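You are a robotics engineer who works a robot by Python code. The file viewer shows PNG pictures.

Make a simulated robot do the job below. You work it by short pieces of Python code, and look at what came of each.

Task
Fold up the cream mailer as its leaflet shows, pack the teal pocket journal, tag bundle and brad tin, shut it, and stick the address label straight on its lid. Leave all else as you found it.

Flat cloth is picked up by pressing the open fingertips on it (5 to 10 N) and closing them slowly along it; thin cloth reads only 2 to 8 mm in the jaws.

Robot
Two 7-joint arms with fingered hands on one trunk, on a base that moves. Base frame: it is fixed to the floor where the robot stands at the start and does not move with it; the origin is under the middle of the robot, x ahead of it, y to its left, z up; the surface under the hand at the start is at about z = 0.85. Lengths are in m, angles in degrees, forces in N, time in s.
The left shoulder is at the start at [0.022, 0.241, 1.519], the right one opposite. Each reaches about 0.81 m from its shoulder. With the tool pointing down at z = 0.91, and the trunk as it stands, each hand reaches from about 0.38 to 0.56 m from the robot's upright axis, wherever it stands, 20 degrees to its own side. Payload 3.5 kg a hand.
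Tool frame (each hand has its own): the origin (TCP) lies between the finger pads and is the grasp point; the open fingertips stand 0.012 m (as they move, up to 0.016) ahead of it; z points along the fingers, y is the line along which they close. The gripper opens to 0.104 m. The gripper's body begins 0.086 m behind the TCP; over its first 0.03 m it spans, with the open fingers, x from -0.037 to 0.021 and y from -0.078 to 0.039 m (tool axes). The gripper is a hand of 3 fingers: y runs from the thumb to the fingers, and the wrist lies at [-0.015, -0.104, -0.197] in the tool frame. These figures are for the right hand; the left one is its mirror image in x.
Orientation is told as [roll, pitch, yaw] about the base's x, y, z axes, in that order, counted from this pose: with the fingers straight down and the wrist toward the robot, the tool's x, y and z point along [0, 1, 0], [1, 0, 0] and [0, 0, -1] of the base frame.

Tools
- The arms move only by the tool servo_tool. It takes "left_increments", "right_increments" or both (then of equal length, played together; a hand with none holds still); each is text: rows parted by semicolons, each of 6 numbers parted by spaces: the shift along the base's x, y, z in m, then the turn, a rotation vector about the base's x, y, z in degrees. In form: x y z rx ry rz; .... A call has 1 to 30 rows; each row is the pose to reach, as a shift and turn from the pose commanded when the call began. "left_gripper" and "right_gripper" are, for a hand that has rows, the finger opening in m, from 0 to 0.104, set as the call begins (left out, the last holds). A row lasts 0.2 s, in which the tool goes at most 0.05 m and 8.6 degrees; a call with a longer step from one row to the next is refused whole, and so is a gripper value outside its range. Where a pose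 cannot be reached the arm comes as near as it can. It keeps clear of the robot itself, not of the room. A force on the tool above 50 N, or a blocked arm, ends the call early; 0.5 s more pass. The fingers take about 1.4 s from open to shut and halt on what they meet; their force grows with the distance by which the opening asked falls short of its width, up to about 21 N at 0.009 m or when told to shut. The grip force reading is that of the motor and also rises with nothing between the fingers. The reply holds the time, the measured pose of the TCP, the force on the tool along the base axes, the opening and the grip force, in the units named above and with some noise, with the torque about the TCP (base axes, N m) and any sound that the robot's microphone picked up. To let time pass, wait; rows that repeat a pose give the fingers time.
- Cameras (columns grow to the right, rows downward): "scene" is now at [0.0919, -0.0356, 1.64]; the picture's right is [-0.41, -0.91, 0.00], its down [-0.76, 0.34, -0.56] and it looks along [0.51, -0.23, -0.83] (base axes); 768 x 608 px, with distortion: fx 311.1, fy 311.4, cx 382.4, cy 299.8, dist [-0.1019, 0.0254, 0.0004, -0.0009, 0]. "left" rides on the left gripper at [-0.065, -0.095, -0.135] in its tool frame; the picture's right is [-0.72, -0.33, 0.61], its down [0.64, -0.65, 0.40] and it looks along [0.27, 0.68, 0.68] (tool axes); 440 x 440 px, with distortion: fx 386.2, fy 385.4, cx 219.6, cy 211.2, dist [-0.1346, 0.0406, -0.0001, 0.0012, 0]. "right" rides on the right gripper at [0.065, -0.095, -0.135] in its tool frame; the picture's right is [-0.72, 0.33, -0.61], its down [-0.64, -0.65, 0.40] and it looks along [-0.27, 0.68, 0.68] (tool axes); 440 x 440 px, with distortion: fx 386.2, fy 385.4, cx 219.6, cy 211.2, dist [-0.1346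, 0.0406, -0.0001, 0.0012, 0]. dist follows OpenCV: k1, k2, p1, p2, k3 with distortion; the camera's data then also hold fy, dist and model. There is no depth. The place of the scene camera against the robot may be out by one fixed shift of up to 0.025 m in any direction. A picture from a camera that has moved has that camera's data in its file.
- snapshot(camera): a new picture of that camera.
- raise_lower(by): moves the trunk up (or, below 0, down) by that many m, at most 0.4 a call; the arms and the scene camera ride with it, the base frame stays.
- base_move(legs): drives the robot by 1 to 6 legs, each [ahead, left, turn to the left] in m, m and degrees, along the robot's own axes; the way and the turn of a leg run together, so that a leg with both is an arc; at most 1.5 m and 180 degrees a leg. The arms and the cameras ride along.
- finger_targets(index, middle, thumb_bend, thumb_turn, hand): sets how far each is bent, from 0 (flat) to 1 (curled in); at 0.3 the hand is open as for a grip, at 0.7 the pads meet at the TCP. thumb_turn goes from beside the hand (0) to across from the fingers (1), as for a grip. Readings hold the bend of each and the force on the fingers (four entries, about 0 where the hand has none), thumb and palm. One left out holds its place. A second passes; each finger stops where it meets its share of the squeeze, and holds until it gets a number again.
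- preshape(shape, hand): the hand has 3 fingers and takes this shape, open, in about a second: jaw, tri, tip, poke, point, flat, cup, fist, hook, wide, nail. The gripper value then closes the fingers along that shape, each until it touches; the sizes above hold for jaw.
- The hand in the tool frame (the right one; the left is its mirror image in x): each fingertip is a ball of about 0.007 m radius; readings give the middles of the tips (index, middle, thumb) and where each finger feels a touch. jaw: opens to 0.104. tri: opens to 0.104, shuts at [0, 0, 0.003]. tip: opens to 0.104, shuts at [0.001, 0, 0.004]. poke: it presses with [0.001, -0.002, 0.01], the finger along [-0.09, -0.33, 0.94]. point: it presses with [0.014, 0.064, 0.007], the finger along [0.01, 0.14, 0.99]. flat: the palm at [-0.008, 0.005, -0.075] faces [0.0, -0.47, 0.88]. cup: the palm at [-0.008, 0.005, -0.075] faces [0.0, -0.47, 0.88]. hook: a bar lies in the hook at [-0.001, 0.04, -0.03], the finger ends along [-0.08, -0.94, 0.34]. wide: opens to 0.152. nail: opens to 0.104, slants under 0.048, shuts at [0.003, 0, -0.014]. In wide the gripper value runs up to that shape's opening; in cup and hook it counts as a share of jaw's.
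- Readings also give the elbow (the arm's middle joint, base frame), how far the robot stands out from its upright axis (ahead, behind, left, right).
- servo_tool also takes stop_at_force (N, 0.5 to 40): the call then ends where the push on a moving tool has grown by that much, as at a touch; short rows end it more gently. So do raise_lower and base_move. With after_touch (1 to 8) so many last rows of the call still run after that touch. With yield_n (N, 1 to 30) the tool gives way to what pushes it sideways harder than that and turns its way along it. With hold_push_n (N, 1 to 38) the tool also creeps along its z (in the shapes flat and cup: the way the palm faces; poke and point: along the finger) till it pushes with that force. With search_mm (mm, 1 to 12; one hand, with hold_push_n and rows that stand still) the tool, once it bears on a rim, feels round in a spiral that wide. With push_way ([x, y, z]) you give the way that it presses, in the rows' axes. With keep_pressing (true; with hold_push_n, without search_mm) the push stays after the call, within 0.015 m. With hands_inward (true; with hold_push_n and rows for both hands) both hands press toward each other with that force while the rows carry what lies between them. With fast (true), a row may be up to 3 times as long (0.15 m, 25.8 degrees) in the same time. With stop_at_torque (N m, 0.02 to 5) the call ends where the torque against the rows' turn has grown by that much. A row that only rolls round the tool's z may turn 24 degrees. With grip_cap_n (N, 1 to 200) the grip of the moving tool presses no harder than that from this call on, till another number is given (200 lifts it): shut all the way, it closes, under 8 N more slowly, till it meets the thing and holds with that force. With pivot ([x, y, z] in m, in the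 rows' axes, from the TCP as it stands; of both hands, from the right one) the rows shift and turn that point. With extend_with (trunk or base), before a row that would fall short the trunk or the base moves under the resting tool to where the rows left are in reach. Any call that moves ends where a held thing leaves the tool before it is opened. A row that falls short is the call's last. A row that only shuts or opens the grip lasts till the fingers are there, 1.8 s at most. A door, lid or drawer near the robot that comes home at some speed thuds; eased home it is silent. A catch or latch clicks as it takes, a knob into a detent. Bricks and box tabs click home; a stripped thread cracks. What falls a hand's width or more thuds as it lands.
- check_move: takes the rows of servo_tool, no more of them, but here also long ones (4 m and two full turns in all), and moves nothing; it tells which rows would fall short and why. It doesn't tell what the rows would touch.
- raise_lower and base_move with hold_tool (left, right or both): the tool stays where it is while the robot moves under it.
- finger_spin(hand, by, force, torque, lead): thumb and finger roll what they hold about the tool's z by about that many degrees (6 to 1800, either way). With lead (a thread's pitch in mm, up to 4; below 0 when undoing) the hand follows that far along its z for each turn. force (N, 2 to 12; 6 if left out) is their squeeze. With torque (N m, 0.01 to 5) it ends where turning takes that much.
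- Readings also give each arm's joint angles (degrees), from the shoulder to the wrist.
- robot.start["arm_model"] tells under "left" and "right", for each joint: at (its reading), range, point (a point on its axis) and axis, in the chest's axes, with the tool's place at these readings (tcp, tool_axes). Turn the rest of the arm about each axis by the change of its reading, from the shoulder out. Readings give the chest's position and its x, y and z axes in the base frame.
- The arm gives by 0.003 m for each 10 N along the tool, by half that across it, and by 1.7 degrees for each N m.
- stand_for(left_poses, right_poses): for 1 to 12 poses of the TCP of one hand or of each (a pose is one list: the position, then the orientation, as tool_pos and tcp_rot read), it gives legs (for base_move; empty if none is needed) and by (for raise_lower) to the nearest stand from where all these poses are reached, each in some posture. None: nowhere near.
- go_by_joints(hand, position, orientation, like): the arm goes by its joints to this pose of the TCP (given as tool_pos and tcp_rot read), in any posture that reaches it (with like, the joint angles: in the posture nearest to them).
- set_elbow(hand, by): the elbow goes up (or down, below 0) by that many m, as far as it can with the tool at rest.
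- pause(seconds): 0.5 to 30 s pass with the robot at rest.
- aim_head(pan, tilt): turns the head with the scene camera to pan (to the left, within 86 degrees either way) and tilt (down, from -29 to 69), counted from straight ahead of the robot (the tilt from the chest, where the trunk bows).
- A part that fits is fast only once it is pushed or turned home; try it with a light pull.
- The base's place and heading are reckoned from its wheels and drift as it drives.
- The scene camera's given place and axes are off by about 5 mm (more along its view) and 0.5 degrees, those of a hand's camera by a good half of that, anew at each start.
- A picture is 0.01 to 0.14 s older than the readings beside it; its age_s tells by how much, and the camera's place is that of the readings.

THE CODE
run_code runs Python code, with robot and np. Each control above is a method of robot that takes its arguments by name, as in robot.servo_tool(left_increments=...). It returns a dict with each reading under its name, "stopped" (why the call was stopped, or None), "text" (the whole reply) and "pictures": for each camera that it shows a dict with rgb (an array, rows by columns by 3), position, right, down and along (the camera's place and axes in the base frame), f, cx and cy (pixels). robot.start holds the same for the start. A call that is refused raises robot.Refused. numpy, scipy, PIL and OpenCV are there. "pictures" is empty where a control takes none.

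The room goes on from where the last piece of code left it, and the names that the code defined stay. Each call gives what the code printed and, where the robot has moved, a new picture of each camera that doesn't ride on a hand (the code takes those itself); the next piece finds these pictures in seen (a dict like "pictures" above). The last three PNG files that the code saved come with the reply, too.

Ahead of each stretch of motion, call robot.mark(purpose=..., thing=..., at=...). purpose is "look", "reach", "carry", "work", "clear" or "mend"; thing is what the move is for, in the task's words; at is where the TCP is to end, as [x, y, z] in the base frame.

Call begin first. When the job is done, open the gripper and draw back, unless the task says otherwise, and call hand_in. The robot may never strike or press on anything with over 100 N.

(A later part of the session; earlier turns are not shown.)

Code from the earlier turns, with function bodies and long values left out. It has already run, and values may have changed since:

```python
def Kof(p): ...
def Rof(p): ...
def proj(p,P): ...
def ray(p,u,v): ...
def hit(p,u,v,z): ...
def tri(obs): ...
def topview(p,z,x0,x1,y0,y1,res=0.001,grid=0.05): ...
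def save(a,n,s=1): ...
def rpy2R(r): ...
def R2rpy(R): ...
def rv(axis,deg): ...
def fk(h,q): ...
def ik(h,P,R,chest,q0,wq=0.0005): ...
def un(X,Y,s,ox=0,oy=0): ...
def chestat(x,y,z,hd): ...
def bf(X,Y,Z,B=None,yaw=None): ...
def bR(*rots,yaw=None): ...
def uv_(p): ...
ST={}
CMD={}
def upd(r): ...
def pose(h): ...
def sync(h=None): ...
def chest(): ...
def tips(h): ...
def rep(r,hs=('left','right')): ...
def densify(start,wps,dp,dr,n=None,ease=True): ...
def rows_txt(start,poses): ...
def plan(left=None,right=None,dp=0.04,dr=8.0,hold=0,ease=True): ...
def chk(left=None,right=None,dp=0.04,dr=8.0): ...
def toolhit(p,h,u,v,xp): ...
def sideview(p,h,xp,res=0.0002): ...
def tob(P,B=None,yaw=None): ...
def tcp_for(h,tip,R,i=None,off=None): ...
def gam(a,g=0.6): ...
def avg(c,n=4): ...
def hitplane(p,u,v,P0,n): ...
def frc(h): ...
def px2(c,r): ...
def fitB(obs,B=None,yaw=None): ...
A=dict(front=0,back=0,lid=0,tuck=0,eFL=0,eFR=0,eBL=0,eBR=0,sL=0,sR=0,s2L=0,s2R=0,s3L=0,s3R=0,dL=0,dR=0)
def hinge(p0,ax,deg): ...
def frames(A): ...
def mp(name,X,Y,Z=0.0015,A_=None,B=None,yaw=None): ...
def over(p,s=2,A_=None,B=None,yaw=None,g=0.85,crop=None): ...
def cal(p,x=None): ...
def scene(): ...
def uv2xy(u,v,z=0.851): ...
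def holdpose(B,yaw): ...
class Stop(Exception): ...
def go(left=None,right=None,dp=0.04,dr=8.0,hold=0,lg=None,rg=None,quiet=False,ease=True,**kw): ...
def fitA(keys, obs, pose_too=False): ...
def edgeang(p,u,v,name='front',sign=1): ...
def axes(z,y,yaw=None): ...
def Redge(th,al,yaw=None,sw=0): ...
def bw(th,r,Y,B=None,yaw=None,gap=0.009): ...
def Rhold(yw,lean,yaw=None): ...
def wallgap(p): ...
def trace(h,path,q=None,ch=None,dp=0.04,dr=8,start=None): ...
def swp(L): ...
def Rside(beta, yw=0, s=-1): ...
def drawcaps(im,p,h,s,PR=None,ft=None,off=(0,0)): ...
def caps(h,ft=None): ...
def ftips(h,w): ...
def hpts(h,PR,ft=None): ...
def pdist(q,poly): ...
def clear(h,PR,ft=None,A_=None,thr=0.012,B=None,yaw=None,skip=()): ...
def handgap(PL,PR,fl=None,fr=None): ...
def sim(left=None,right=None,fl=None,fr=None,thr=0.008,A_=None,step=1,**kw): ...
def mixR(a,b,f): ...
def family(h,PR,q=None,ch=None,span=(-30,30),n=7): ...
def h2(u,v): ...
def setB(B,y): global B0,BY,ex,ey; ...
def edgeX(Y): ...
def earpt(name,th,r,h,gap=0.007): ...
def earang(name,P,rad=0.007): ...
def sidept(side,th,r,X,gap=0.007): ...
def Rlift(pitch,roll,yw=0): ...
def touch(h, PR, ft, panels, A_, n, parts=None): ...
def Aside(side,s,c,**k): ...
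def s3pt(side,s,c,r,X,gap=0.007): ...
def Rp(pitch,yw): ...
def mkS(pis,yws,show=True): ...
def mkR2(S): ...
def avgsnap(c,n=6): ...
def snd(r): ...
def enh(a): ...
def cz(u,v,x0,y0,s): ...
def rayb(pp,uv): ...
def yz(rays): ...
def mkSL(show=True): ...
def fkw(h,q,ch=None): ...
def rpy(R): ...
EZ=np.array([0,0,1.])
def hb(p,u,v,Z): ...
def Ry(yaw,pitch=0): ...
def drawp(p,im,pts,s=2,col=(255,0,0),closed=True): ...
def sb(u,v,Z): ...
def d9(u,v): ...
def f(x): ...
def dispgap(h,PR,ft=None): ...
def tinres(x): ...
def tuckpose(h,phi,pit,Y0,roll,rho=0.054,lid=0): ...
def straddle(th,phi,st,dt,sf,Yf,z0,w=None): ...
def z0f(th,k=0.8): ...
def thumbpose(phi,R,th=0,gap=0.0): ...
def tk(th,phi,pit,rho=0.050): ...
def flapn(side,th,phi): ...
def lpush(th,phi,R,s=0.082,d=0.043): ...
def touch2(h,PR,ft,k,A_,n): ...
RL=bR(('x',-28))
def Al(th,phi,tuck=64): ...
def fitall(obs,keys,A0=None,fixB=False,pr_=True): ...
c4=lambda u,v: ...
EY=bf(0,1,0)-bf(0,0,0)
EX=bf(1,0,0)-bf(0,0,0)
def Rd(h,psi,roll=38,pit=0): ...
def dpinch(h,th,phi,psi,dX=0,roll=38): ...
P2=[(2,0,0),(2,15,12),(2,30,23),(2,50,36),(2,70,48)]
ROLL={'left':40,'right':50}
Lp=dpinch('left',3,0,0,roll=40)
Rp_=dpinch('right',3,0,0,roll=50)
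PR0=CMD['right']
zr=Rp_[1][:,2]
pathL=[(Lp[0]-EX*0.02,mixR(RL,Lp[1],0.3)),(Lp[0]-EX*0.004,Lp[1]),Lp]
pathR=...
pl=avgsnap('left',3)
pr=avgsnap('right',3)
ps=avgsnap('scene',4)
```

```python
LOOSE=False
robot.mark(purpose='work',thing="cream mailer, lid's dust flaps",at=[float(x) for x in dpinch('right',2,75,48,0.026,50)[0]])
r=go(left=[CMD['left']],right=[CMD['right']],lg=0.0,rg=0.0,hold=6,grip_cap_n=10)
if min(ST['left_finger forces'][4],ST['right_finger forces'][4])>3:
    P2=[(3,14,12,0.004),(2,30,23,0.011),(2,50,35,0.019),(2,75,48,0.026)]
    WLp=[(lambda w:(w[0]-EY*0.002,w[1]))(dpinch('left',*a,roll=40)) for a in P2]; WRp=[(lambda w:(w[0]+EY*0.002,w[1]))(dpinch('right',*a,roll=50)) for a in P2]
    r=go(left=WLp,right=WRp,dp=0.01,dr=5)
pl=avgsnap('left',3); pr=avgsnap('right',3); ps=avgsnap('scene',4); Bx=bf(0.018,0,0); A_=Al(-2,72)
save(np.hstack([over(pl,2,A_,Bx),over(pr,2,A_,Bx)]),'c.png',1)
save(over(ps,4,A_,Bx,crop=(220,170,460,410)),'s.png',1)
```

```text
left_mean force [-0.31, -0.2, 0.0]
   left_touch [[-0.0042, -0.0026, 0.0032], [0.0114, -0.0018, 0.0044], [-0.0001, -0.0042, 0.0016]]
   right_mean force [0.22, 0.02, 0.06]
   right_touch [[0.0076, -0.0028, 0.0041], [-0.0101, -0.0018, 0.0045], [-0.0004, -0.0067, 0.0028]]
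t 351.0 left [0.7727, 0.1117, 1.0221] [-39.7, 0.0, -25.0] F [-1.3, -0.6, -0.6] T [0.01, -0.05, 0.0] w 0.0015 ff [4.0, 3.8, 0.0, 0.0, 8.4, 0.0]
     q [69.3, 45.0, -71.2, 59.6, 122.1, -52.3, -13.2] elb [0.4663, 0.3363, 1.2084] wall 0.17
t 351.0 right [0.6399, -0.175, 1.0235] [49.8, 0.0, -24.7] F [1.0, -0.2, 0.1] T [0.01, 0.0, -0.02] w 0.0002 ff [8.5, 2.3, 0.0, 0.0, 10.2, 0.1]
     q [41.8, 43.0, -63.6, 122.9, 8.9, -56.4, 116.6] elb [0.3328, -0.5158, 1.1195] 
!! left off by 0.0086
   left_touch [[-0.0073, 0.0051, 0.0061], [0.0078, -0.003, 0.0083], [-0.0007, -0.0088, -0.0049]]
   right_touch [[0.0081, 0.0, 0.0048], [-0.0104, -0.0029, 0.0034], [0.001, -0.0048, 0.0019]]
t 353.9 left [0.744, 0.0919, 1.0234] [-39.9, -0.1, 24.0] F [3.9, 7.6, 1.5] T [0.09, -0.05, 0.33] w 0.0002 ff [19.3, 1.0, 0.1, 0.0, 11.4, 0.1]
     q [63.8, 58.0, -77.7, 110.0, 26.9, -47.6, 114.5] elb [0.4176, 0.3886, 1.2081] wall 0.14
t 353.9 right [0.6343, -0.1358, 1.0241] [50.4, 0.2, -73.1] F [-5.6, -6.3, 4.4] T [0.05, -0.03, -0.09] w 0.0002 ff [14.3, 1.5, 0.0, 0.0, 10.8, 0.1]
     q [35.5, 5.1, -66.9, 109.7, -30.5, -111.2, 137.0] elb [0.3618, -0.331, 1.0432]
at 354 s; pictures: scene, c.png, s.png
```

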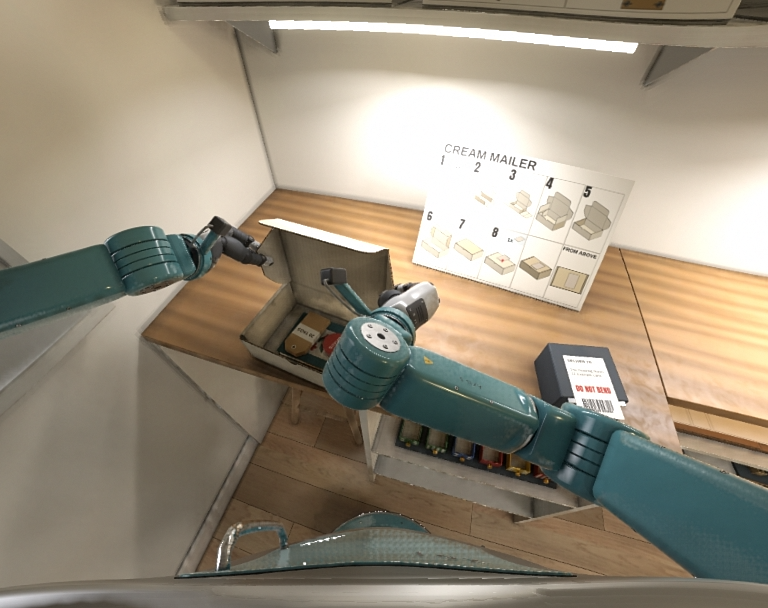

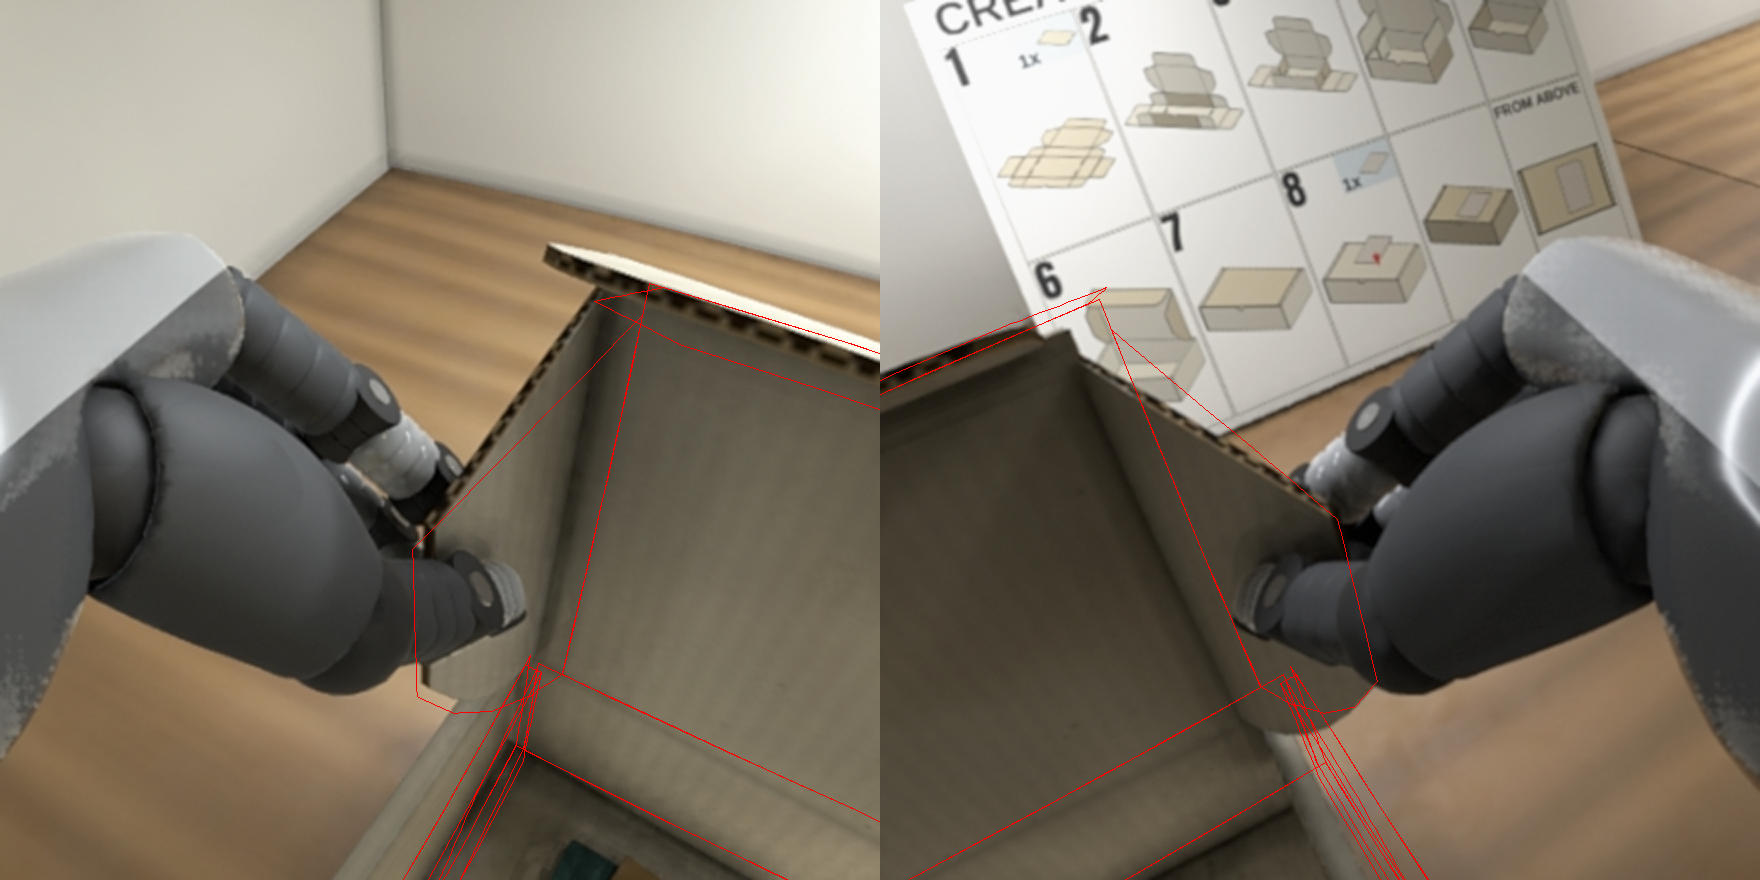

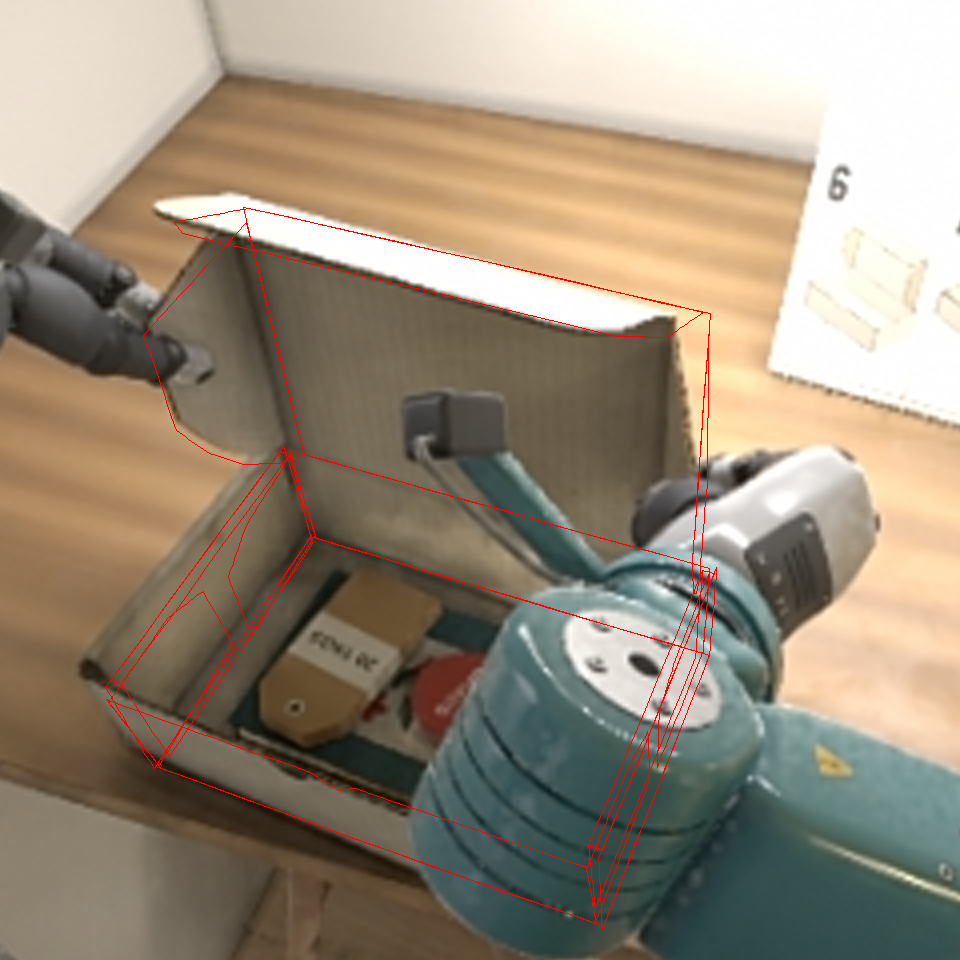

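```python
obs=[(ps,('sL',-0.082,0.1965,0),c4(79,666)),(ps,('front',-0.144,0,0.0015),c4(305,778)),(ps,('lid',0.309,-0.109,0.0015),c4(675,317)),(ps,('tuck',0.309,0.106,0),c4(236,193)),(ps,('base',0.079,0.114,0.0025),c4(300,533)),
 (pl,('dL',0.277,0.1735,0.0015),h2(428,525)),(pl,('dL',0.22,0.1735,0.0015),h2(425,680)),(pl,('dL',0.301,0.109,0.0015),h2(598,290)),(pl,('base',0.079,0.114,0.0025),h2(505,740)),
 (pr,('lid',0.309,-0.109,0.0015),h2(1068,332)),(pr,('dR',0.277,-0.1735,0.0015),h2(1335,520)),(pr,('dR',0.301,-0.109,0.0015),h2(1082,362)),(pr,('lid',0.154,-0.109,0.0025),h2(1240,720))]
Bn,yn,An=fitall(obs,['lid','dL','dR'],A0={**A,'dL':80,'dR':55,'lid':-3})
setB(Bn,yn); A.update(An); EY=bf(0,1,0)-bf(0,0,0); EX=bf(1,0,0)-bf(0,0,0)
save(np.hstack([over(pl,2),over(pr,2)]),'c.png',1); save(over(ps,4,crop=(220,170,460,410)),'s.png',1)
print([tob(t).round(3) for t in tips('left')],[tob(t).round(3) for t in tips('right')],ST['left_bend'],ST['right_bend'],ST['right_fingertips'],ST['left_fingertips'])
print(tob(CMD['left'][0])-tob(pose('left')[0]),tob(CMD['right'][0])-tob(pose('right')[0]))
```

```text
fit [ 6.56100e-01  6.20000e-03 -2.79793e+01 -3.19120e+00  8.45825e+01
  5.94984e+01] shift [0.016 0.015 0.   ] res [-1.1 -0.  -2.1  0.4  1.6 -0.4  0.4 -0.2  1.9 -0.6 -1.3  1.8 -0.7  1.4
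  3.1 -0.9  2.1 -1.3 -2.4 -1.4  0.6  0.5 -2.5 -1.1  1.   0.8]
[array([0.048, 0.119, 0.172]), array([0.032, 0.122, 0.164]), array([0.035, 0.107, 0.172])] [array([ 0.056, -0.134,  0.175]), array([ 0.045, -0.14 ,  0.163]), array([ 0.043, -0.126,  0.172])] [0.68, 0.72, 0.68, 1.0] [0.68, 0.71, 0.68, 1.0] [[0.0064, 0.0047, 0.0041], [-0.0111, 0.0014, 0.003], [0.002, -0.0098, 0.0036]] [[-0.0054, 0.0081, 0.005], [0.011, 0.0006, 0.0017], [-0.0032, -0.0096, 0.0032]]
[-0.00159032 -0.00820381 -0.0019415 ] [ 0.00127226  0.0011335  -0.00313453]
at 354 s; pictures: c.png, s.png
```

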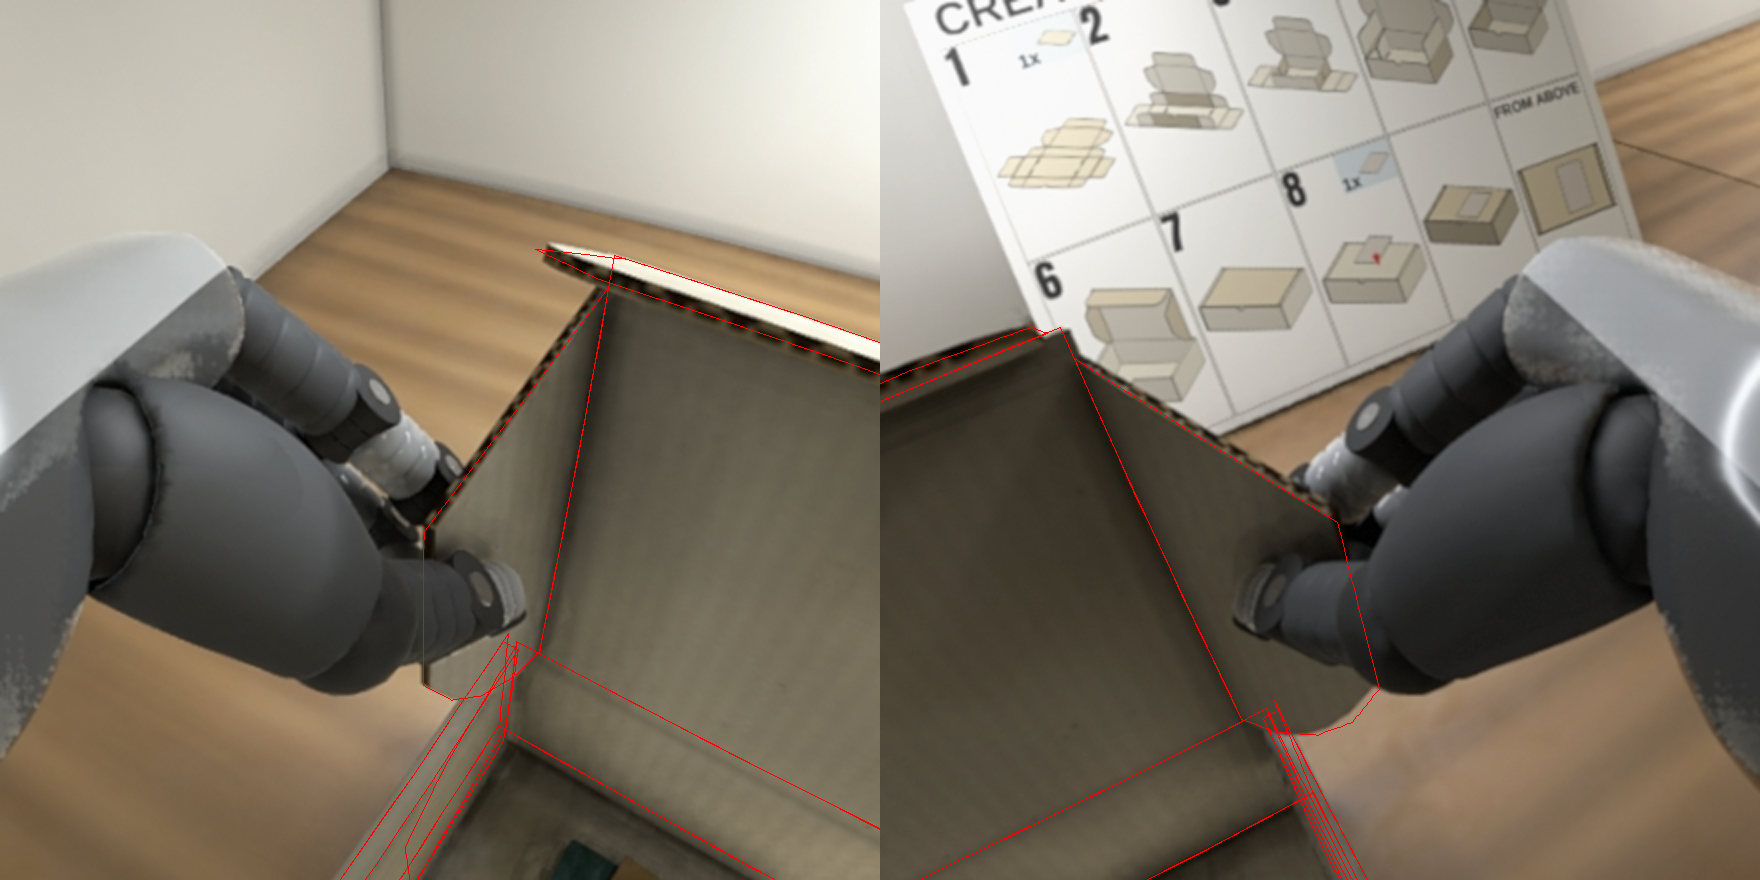

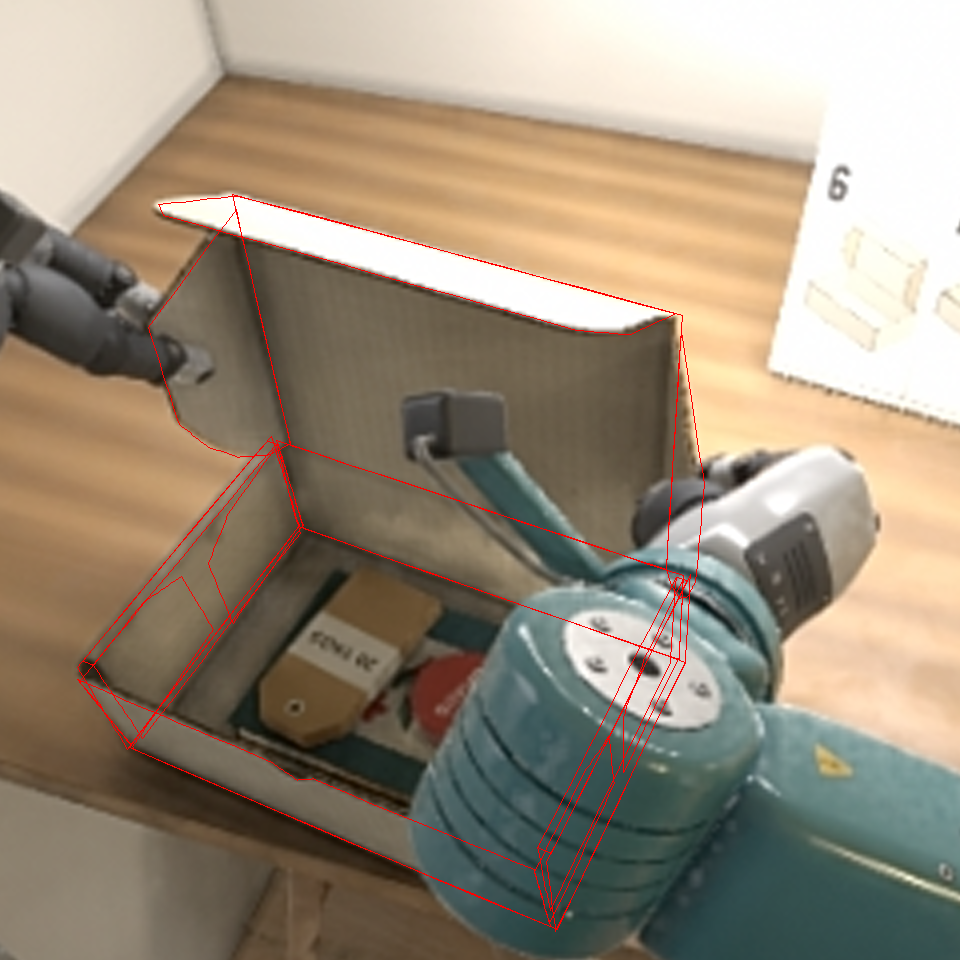

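```python
LOOSE=True
r=upd(robot.finger_targets(thumb_bend=0.36,hand='right')); rep(r); print(ST['right_fingertips'])
FT={h:np.array(ST[h+'_fingertips']) for h in ('left','right')}
def pp(h,th,phi,s,d,psi,roll=None,pit=0,push=0.0):
    sg=1 if h=='left' else -1; R=Rd(h,psi,roll or ROLL[h],pit)
    return (mp('dL' if sg>0 else 'dR',0.154+s,sg*(0.109+d),-0.007+push,Al(th,phi))-R@FT[h][0],R)
print([tob(t).round(3) for t in tips('left')],[tob(t).round(3) for t in tips('right')])
WR=[(-2,70,0.098,0.040,34),(-1,82,0.095,0.037,16),(0,95,0.092,0.034,-3)]
for a in WR: print(a,tob(pp('right',*a)[0]+pp('right',*a)[1]@FT['right'][0]).round(3),clear('right',pp('right',*a),FT['right'],Al(a[0],a[1]),0.012))
for t in (20,35,50): print(t,clear('right',pp('right',t,95,0.092,0.034,-3),FT['right'],Al(t,95),0.015))
trace('right',[pp('right',*a) for a in WR]+[pp('right',50,95,0.092,0.034,-3)])
pl=avgsnap('left',3); pr=avgsnap('right',3); save(np.hstack([over(pl,2),over(pr,2)]),'c.png',1)
```

```text
left_mean force [3.34, 5.39, 0.55]
   left_touch [[-0.0085, 0.0039, 0.0059], [0.0066, -0.0024, 0.0082], [-0.0003, -0.006, -0.0012]]
   right_mean force [-2.98, -3.42, 1.75]
   right_touch [[0.0088, -0.0031, 0.0055], None, None]
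t 355.2 left [0.742, 0.0898, 1.0223] [-39.9, 0.1, 23.7] F [3.4, 4.5, 0.0] T [0.03, -0.05, 0.17] w 0.0004 ff [14.2, 1.4, 0.0, 0.0, 10.1, 0.0]
     q [63.7, 57.9, -77.7, 110.0, 27.1, -47.3, 114.4] elb [0.4167, 0.3893, 1.2061] wall 0.14
t 355.2 right [0.6349, -0.1353, 1.0215] [50.2, 0.1, -72.9] F [-2.9, -2.4, 1.1] T [0.02, -0.03, 0.02] w 0.0308 ff [3.3, 0.0, 0.0, 0.0, 0.1, 0.0]
     q [35.4, 5.1, -66.9, 109.3, -30.4, -110.8, 137.1] elb [0.3618, -0.331, 1.0432] 
[[0.006, 0.0007, 0.0043], [-0.0125, 0.0022, 0.0029], [-0.0027, -0.0441, 0.0042]]
[array([0.047, 0.115, 0.172]), array([0.032, 0.119, 0.164]), array([0.033, 0.104, 0.17 ])] [array([ 0.053, -0.13 ,  0.172]), array([ 0.045, -0.141,  0.159]), array([ 0.017, -0.103,  0.166])]
(-2, 70, 0.098, 0.04, 34) [ 0.049 -0.131  0.174] {'dR': ('f0', 0)}
(-1, 82, 0.095, 0.037, 16) [ 0.047 -0.123  0.171] {'dR': ('f0', 0)}
(0, 95, 0.092, 0.034, -3) [ 0.046 -0.115  0.167] {'dR': ('f0', 0)}
20 {'dR': ('f0', 0)}
35 {'dR': ('f0', 0)}
50 {'sR': ('f1', 10), 's2R': ('f1', 10), 's3R': ('f1', 13), 'dR': ('f0', 0)}
0 [  35.   12.  -67.  117.  -24. -103.  133.] err 0.000 0 elb [ 0.35 -0.37  1.05] wr [ 0.44 -0.12  1.14] 
1 [ 37.  23. -66. 121. -12. -85. 127.] err 0.000 0 elb [ 0.35 -0.42  1.06] wr [ 0.45 -0.17  1.14] 
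2 [ 42.  33. -66. 120.   3. -62. 118.] err 0.000 0 elb [ 0.35 -0.47  1.09] wr [ 0.48 -0.22  1.13] 
3 [ 31.  30. -71. 119. -12. -61. 123.] err 0.000 0 elb [ 0.32 -0.45  1.06] wr [ 0.43 -0.2   1.07]
at 355 s; pictures: scene, c.png
```

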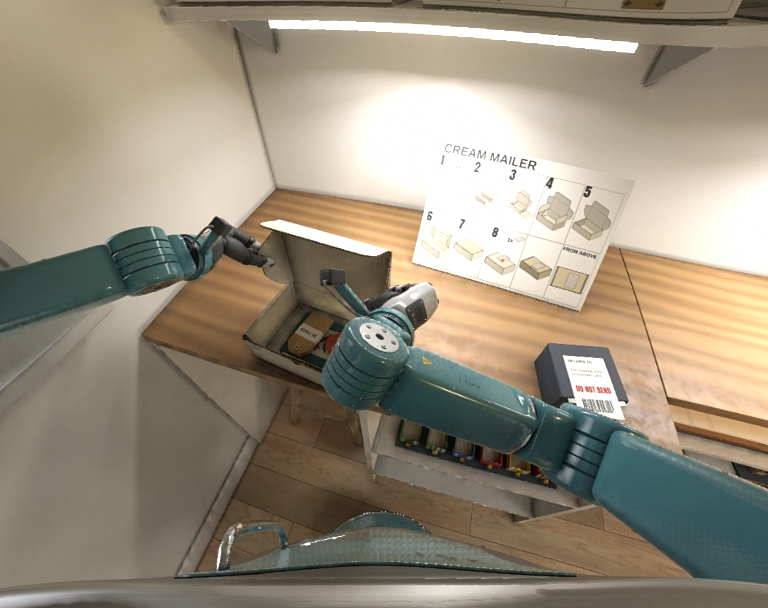

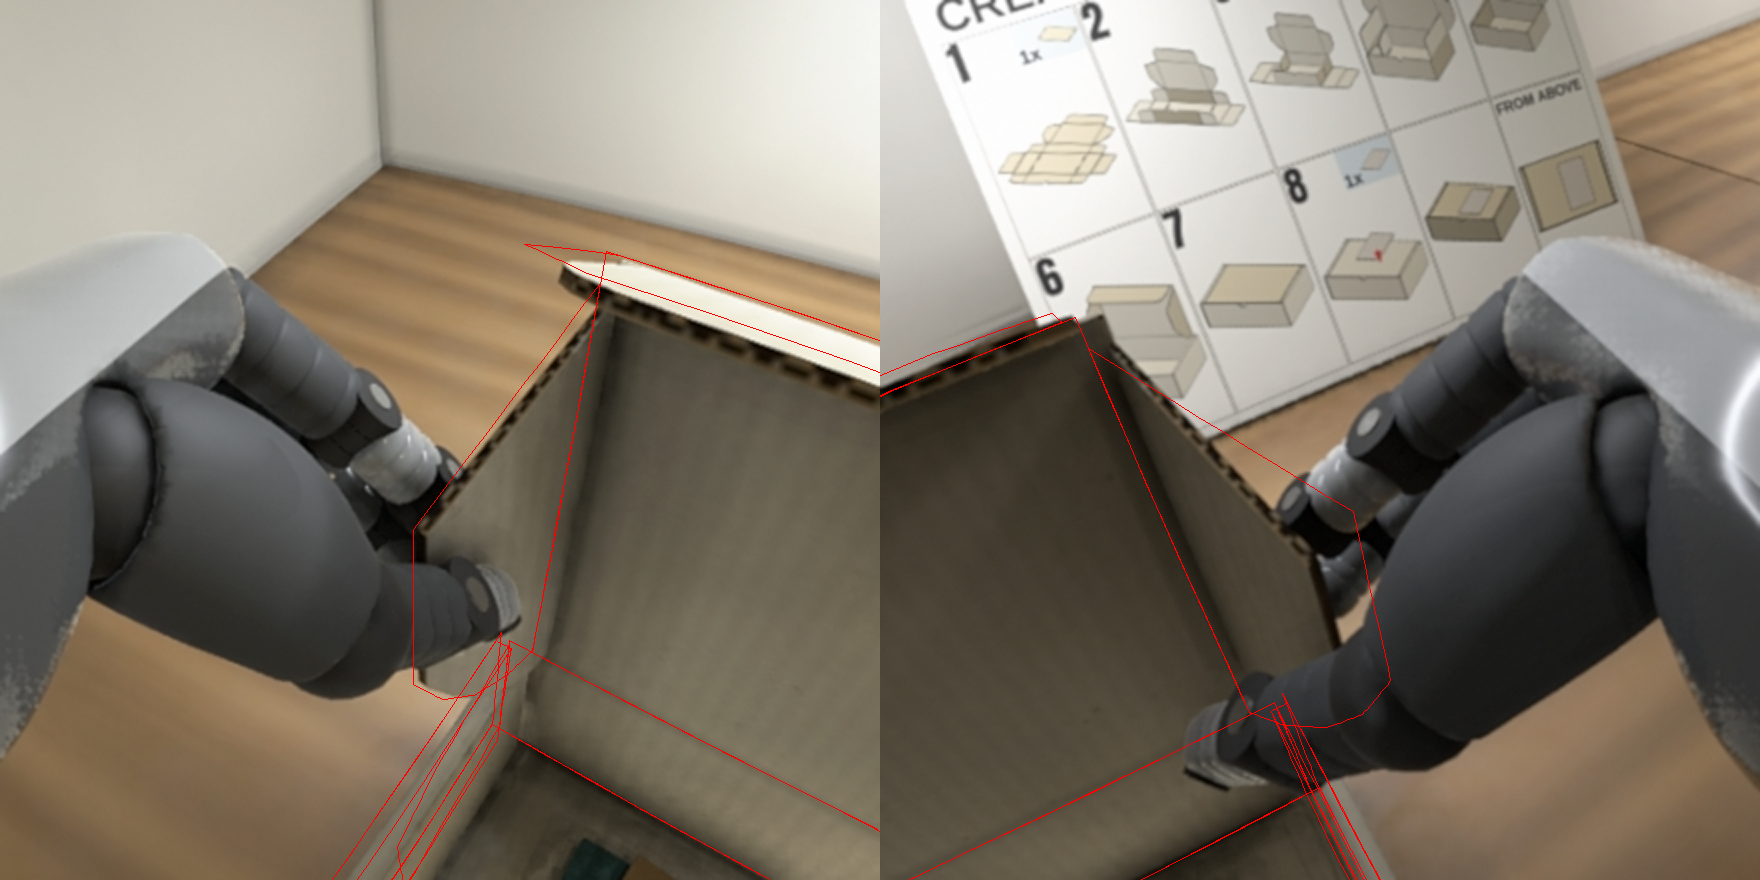

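```python
ps=avgsnap('scene',4)
obs=[(pl,('dL',0.277,0.1735,0.0015),h2(424,530)),(pl,('dL',0.22,0.1735,0.0015),h2(424,682)),(pl,('dL',0.301,0.109,0.0015),h2(608,305)),(pl,('base',0.079,0.114,0.0025),h2(517,750)),
 (pr,('lid',0.309,-0.109,0.0015),h2(1103,316)),(pr,('dR',0.277,-0.1735,0.0015),h2(1315,562)),(pr,('dR',0.301,-0.109,0.0015),h2(1113,350)),(ps,('sL',-0.082,0.1965,0),(243.0,335.5))]
Bn,yn,An=fitall(obs[:-1],['lid','dL','dR'])
setB(Bn,yn); A.update(An); EY=bf(0,1,0)-bf(0,0,0); EX=bf(1,0,0)-bf(0,0,0)
print([tob(t).round(3) for t in tips('left')],[tob(t).round(3) for t in tips('right')])
WR=[(-2,84,0.095,0.040,26),(-1,92,0.093,0.037,10),(-1,99,0.092,0.035,-3)]
r=go(right=[pp('right',*a) for a in WR],dp=0.01,dr=6); rep(r,('left',))
pl=avgsnap('left',3); pr=avgsnap('right',3); ps=avgsnap('scene',4); A_={**A,'dR':95}; save(np.hstack([over(pl,2,A_),over(pr,2,A_)]),'c.png',1); save(over(ps,4,A_,crop=(220,170,460,410)),'s.png',1)
```

```text
fit [ 6.51300e-01  4.20000e-03 -2.84555e+01 -4.02020e+00  8.26470e+01
  7.48439e+01] shift [-0.0033 -0.0041  0.    ] res [-0.7  0.7 -1.7  2.6  3.6 -4.2 -1.3 -1.4 -1.4 -0.9  0.9  1.2 -0.6 -1.6]
[array([0.05 , 0.12 , 0.172]), array([0.035, 0.123, 0.164]), array([0.035, 0.108, 0.17 ])] [array([ 0.058, -0.126,  0.172]), array([ 0.05 , -0.136,  0.159]), array([ 0.022, -0.098,  0.166])]
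   left_touch [[-0.0062, 0.0016, 0.0053], [0.0092, -0.004, 0.0035], [0.0018, -0.0062, 0.001]]
   right_touch [[0.0109, 0.0024, 0.0096], None, None]
t 357.5 right [0.635, -0.1226, 1.019] [49.9, -0.1, -25.3] F [-2.0, -2.4, 0.6] T [0.03, -0.01, 0.01] w 0.0355 ff [2.9, 0.1, 0.0, 0.0, 0.1, 0.0]
     q [42.2, 33.1, -66.9, 120.8, 2.8, -63.6, 118.5] elb [0.3543, -0.4755, 1.095] 
   left_touch [[-0.0062, 0.0016, 0.0053], [0.0092, -0.004, 0.0035], [0.0018, -0.0062, 0.001]]
   right_touch [[0.0109, 0.0024, 0.0096], None, None]
t 357.5 left [0.7416, 0.0887, 1.0215] [-40.0, 0.3, 23.4] F [2.8, 3.1, -0.3] T [0.02, 0.02, 0.15] w 0.0003 ff [11.6, 0.7, 0.0, 0.0, 8.7, 0.1]
     q [63.6, 57.7, -77.9, 109.8, 27.1, -47.0, 114.3] elb [0.4171, 0.3882, 1.2113] wall 0.14
at 358 s; pictures: scene, c.png, s.png
```

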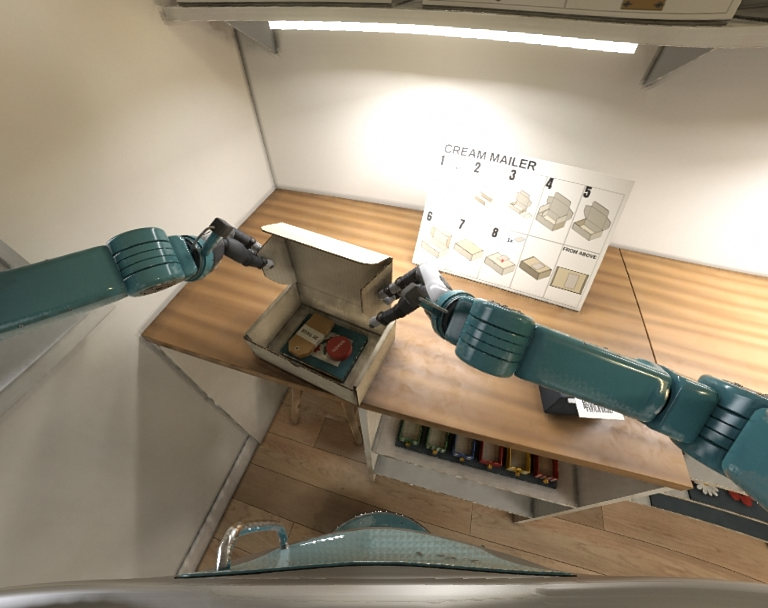

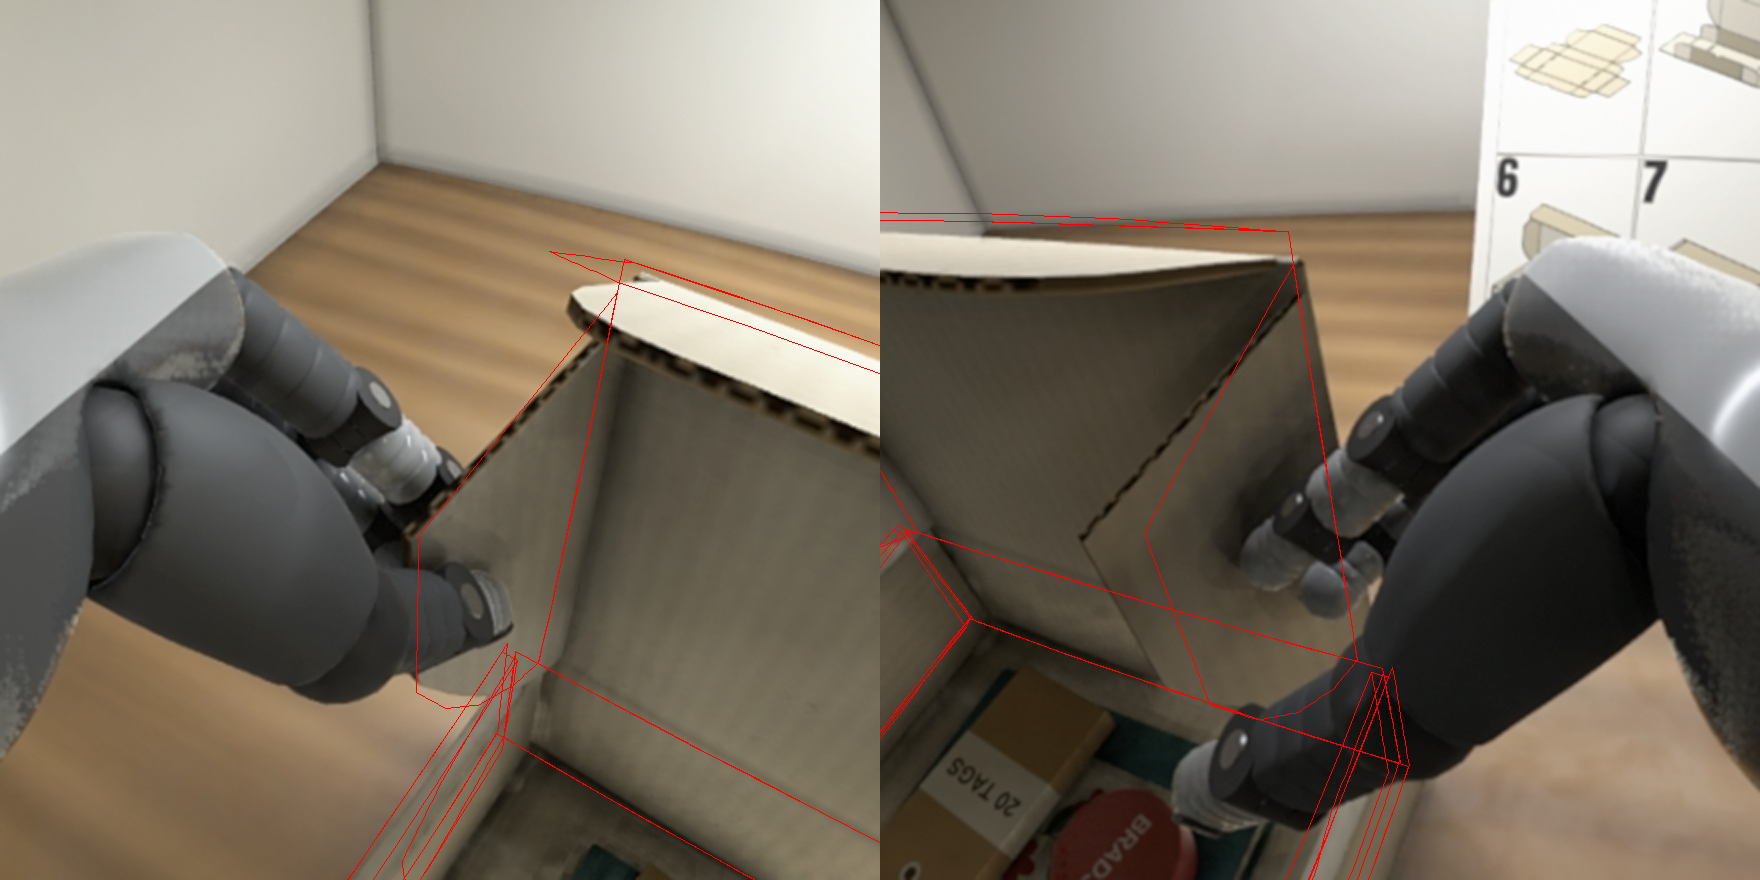

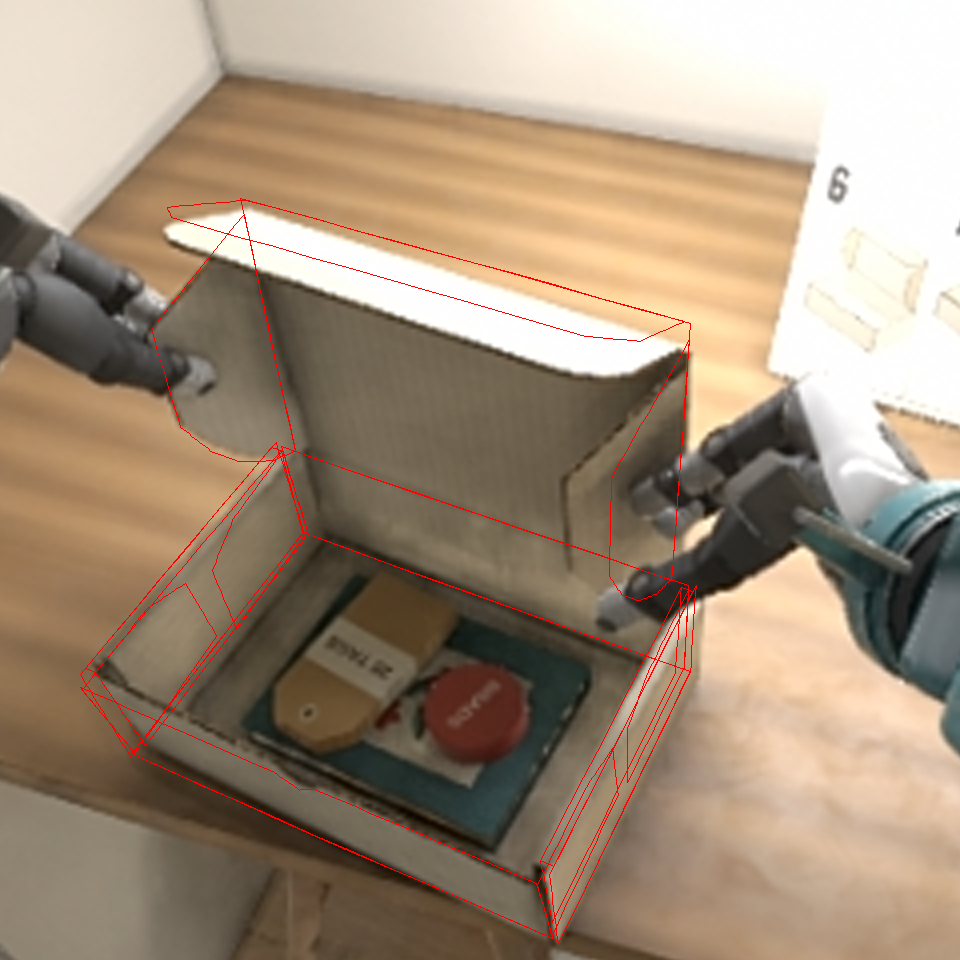

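```python
obs=[(ps,('sL',-0.082,0.1965,0),c4(93,668)),(ps,('sR',-0.082,-0.1965,0),c4(550,874)),(ps,('base',-0.0805,-0.1215,0),c4(558,938)),(ps,('lid',0.309,-0.109,0.0015),c4(688,350)),(ps,('dR',0.277,-0.1735,0.0015),c4(566,478)),(ps,('dR',0.22,-0.1735,0.0015),c4(570,570)),(ps,('base',0.079,0.114,0.0025),c4(322,540)),
 (pl,('dL',0.277,0.1735,0.0015),h2(410,540)),(pl,('dL',0.22,0.1735,0.0015),h2(416,675)),(pl,('base',0.079,0.114,0.0025),h2(533,745)),(pl,('lid',0.309,0.109,0.0015),h2(636,277)),
 (pr,('lid',0.309,-0.109,0.0015),h2(1302,262)),(pr,('dR',0.277,-0.1735,0.0015),h2(1083,540)),(pr,('dR',0.301,-0.109,0.0015),h2(1300,295)),(pr,('base',0.079,0.114,0.0025),h2(985,622))]
Bn,yn,An=fitall(obs,['lid','dL','dR'],A0={**A,'dR':110})
setB(Bn,yn); A.update(An); EY=bf(0,1,0)-bf(0,0,0); EX=bf(1,0,0)-bf(0,0,0)
print([tob(t).round(3) for t in tips('left')],[tob(t).round(3) for t in tips('right')],[uv_(bf(-0.082,y,0)).round(3) for y in (-0.122,0.122)])
print(tob(CMD['left'][0])-tob(pose('left')[0]),tob(CMD['right'][0])-tob(pose('right')[0]))
```

```text
fit [ 6.515000e-01 -3.000000e-04 -3.027040e+01 -3.980000e-01  7.575790e+01
  1.135162e+02] shift [ 0.0024 -0.0038  0.    ] res [-1.2 -1.   0.8  1.4  0.6  1.9  1.8 -1.7  1.3 -0.1  1.5 -0.3  1.2 -1.8
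 -1.5  0.2 -0.8  2.2 -0.7 -1.3  2.9 -0.4 -2.5 -1.7 -1.8  0.4 -0.  -1.6
  2.1 -1.4]
[array([0.043, 0.122, 0.171]), array([0.029, 0.127, 0.161]), array([0.027, 0.113, 0.17 ])] [array([ 0.046, -0.108,  0.171]), array([ 0.05 , -0.12 ,  0.157]), array([-0.004, -0.118,  0.162])] [array([0.507, 0.128]), array([0.546, 0.369])]
[-8.01369919e-04 -4.28733060e-03 -4.15012828e-05] [-2.07471121e-04  8.69679070e-05 -2.21977180e-03]
at 358 s; pictures: none, as the robot has not moved
```

```python
FT['left']=np.array(ST['left_fingertips']); FT['right']=np.array(ST['right_fingertips'])
Pn,Rn=pose('left'); padL=np.array([-0.001,-0.002,0.003]); Fi=np.linalg.inv(frames(A)['dL']); mL=Fi@np.r_[tob(Pn+Rn@padL),1]; print('left pad on flap',mL.round(4))
Fi=np.linalg.inv(frames(A)['dR']); mR=Fi@np.r_[tob(tips('right')[0]),1]; print('right tip on flap',mR.round(4))
def A2(th,pl_,pr_,tuck=64): return {**A,'lid':th,'dL':pl_,'dR':pr_,'tuck':tuck}
def lp(th,phi,psi,pit,roll=40):
    R=bR(('x',-roll),('z',psi),('y',-pit)); return (mp('dL',mL[0],mL[1],0.00125,A2(th,phi,0))-R@padL,R)
def rp(th,phi,pit=0):
    R=bR(('x',50),('z',5),('y',-pit)); return (mp('dR',mR[0],mR[1],mR[2],A2(th,0,phi))-R@FT['right'][0],R)
for k in (0.5,0.8):
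    seq=[(0,93,72,0)]+[(t,93,72,k*t) for t in (15,28,42)]
    for a in seq: print(k,a,clear('left',lp(*a),FT['left'],A2(a[0],93,108),0.015),clear('right',rp(a[0],108),FT['right'],A2(a[0],93,108),0.015),handgap(lp(*a),rp(a[0],108),FT['left'],FT['right']))
    trace('left',[lp(*a) for a in seq])
trace('right',[rp(t,108) for t in (0,15,28,42)])
```

```text
left pad on flap [0.2475 0.1573 0.0033 1.    ]
right tip on flap [ 0.2495 -0.1414 -0.0111  1.    ]
0.5 (0, 93, 72, 0) {'dL': ('f0', -3)} {'dR': ('f0', 4)} ('cam', 'cam', 174)
0.5 (15, 93, 72, 7.5) {'dL': ('f0', -3)} {'lid': ('f0', 14), 'dR': ('f0', 4)} ('cam', 'cam', 174)
0.5 (28, 93, 72, 14.0) {'dL': ('t1', -3)} {'lid': ('f0', 13), 'dR': ('f0', 4)} ('cam', 'cam', 175)
0.5 (42, 93, 72, 21.0) {'tuck': ('t0', 14), 'dL': ('t1', -3)} {'lid': ('f0', 13), 'dR': ('f0', 4)} ('cam', 't2', 176)
0 [ 60.  50. -76. 115.  15. -72. 133.] err 0.000 0 elb [0.43 0.36 1.18] wr [0.56 0.11 1.16] wall 0.160 0.323
1 [ 52.  55. -76. 119.   1. -67. 143.] err 0.000 0 elb [0.4  0.38 1.17] wr [0.53 0.13 1.12] wall 0.152 0.301
2 [ 45.  57. -77. 119. -14. -63. 153.] err 0.000 0 elb [0.38 0.39 1.16] wr [0.5  0.15 1.08] wall 0.152 0.286
3 [ 38.  57. -78. 115. -31. -59. 166.] err 0.000 0 elb [0.37 0.39 1.14] wr [0.48 0.16 1.04] wall 0.158 0.274
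0.8 (0, 93, 72, 0) {'dL': ('f0', -3)} {'dR': ('f0', 4)} ('cam', 'cam', 174)
0.8 (15, 93, 72, 12.0) {'dL': ('f0', -3)} {'lid': ('f0', 14), 'dR': ('f0', 4)} ('cam', 'cam', 175)
0.8 (28, 93, 72, 22.400000000000002) {'dL': ('f0', -3)} {'lid': ('f0', 13), 'dR': ('f0', 4)} ('cam', 't2', 178)
0.8 (42, 93, 72, 33.6) {'dL': ('f0', -3)} {'lid': ('f0', 13), 'dR': ('f0', 4)} ('cam', 't2', 172)
0 [ 60.  50. -76. 115.  15. -72. 133.] err 0.000 0 elb [0.43 0.36 1.18] wr [0.56 0.11 1.16] wall 0.160 0.323
1 [ 49.  55. -76. 119.  -6. -65. 148.] err 0.000 0 elb [0.4  0.38 1.17] wr [0.52 0.14 1.11] wall 0.153 0.295
2 [ 40.  56. -77. 116. -29. -60. 164.] err 0.000 0 elb [0.37 0.39 1.15] wr [0.49 0.15 1.06] wall 0.157 0.278
3 [  9.  45. -46. 107. -56. -44. 171.] err 0.000 0 elb [0.29 0.36 1.07] wr [0.48 0.16 0.99] wall 0.167 0.271
0 [ 42.  34. -67. 121.   3. -63. 119.] err 0.000 0 elb [ 0.35 -0.48  1.09] wr [ 0.47 -0.23  1.13] 
1 [ 39.  32. -68. 123.  -2. -65. 120.] err 0.000 0 elb [ 0.34 -0.47  1.08] wr [ 0.45 -0.21  1.12] 
2 [ 36.  31. -70. 123.  -6. -65. 121.] err 0.000 0 elb [ 0.33 -0.46  1.07] wr [ 0.43 -0.21  1.11] 
3 [ 33.  30. -72. 121. -11. -64. 123.] err 0.000 0 elb [ 0.32 -0.46  1.06] wr [ 0.42 -0.2   1.09]
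at 358 s; pictures: none, as the robot has not moved
```

```python
LOOSE=False
w=lp(0,95,72,0); w=(w[0]-EY*0.002,w[1])
robot.mark(purpose='work',thing="cream mailer, lid's dust flaps",at=[float(x) for x in w[0]])
r=go(left=[w],right=[rp(0,111)],dp=0.006,dr=5)
pl=avgsnap('left',3); pr=avgsnap('right',3); ps=avgsnap('scene',4); A_=A2(0,93,111); save(np.hstack([over(pl,2,A_),over(pr,2,A_)]),'c.png',1); save(over(ps,4,A_,crop=(220,170,460,410)),'s.png',1)
```

```text
left_touch [[-0.0075, 0.0015, 0.0051], [0.0103, -0.0029, 0.0051], [0.0017, -0.0052, 0.0011]]
   right_touch [[0.0098, 0.0008, 0.0099], None, None]
t 359.0 left [0.7341, 0.0781, 1.0215] [-40.1, 0.2, 42.2] F [2.4, 2.1, -0.4] T [0.0, 0.0, 0.1] w 0.0 ff [9.4, 1.7, 0.1, 0.0, 7.6, 0.1]
     q [60.7, 50.0, -76.3, 115.5, 15.0, -73.1, 133.9] elb [0.4372, 0.3583, 1.1871] wall 0.16
t 359.0 right [0.6346, -0.1221, 1.0189] [49.9, 0.0, -25.2] F [-2.4, -1.3, -0.6] T [0.01, 0.03, 0.05] w 0.0354 ff [2.7, 0.1, 0.1, 0.1, 0.0, 0.1]
     q [42.1, 33.4, -66.8, 121.2, 2.9, -63.6, 118.5] elb [0.3535, -0.477, 1.0936]
at 359 s; pictures: scene, c.png, s.png
```

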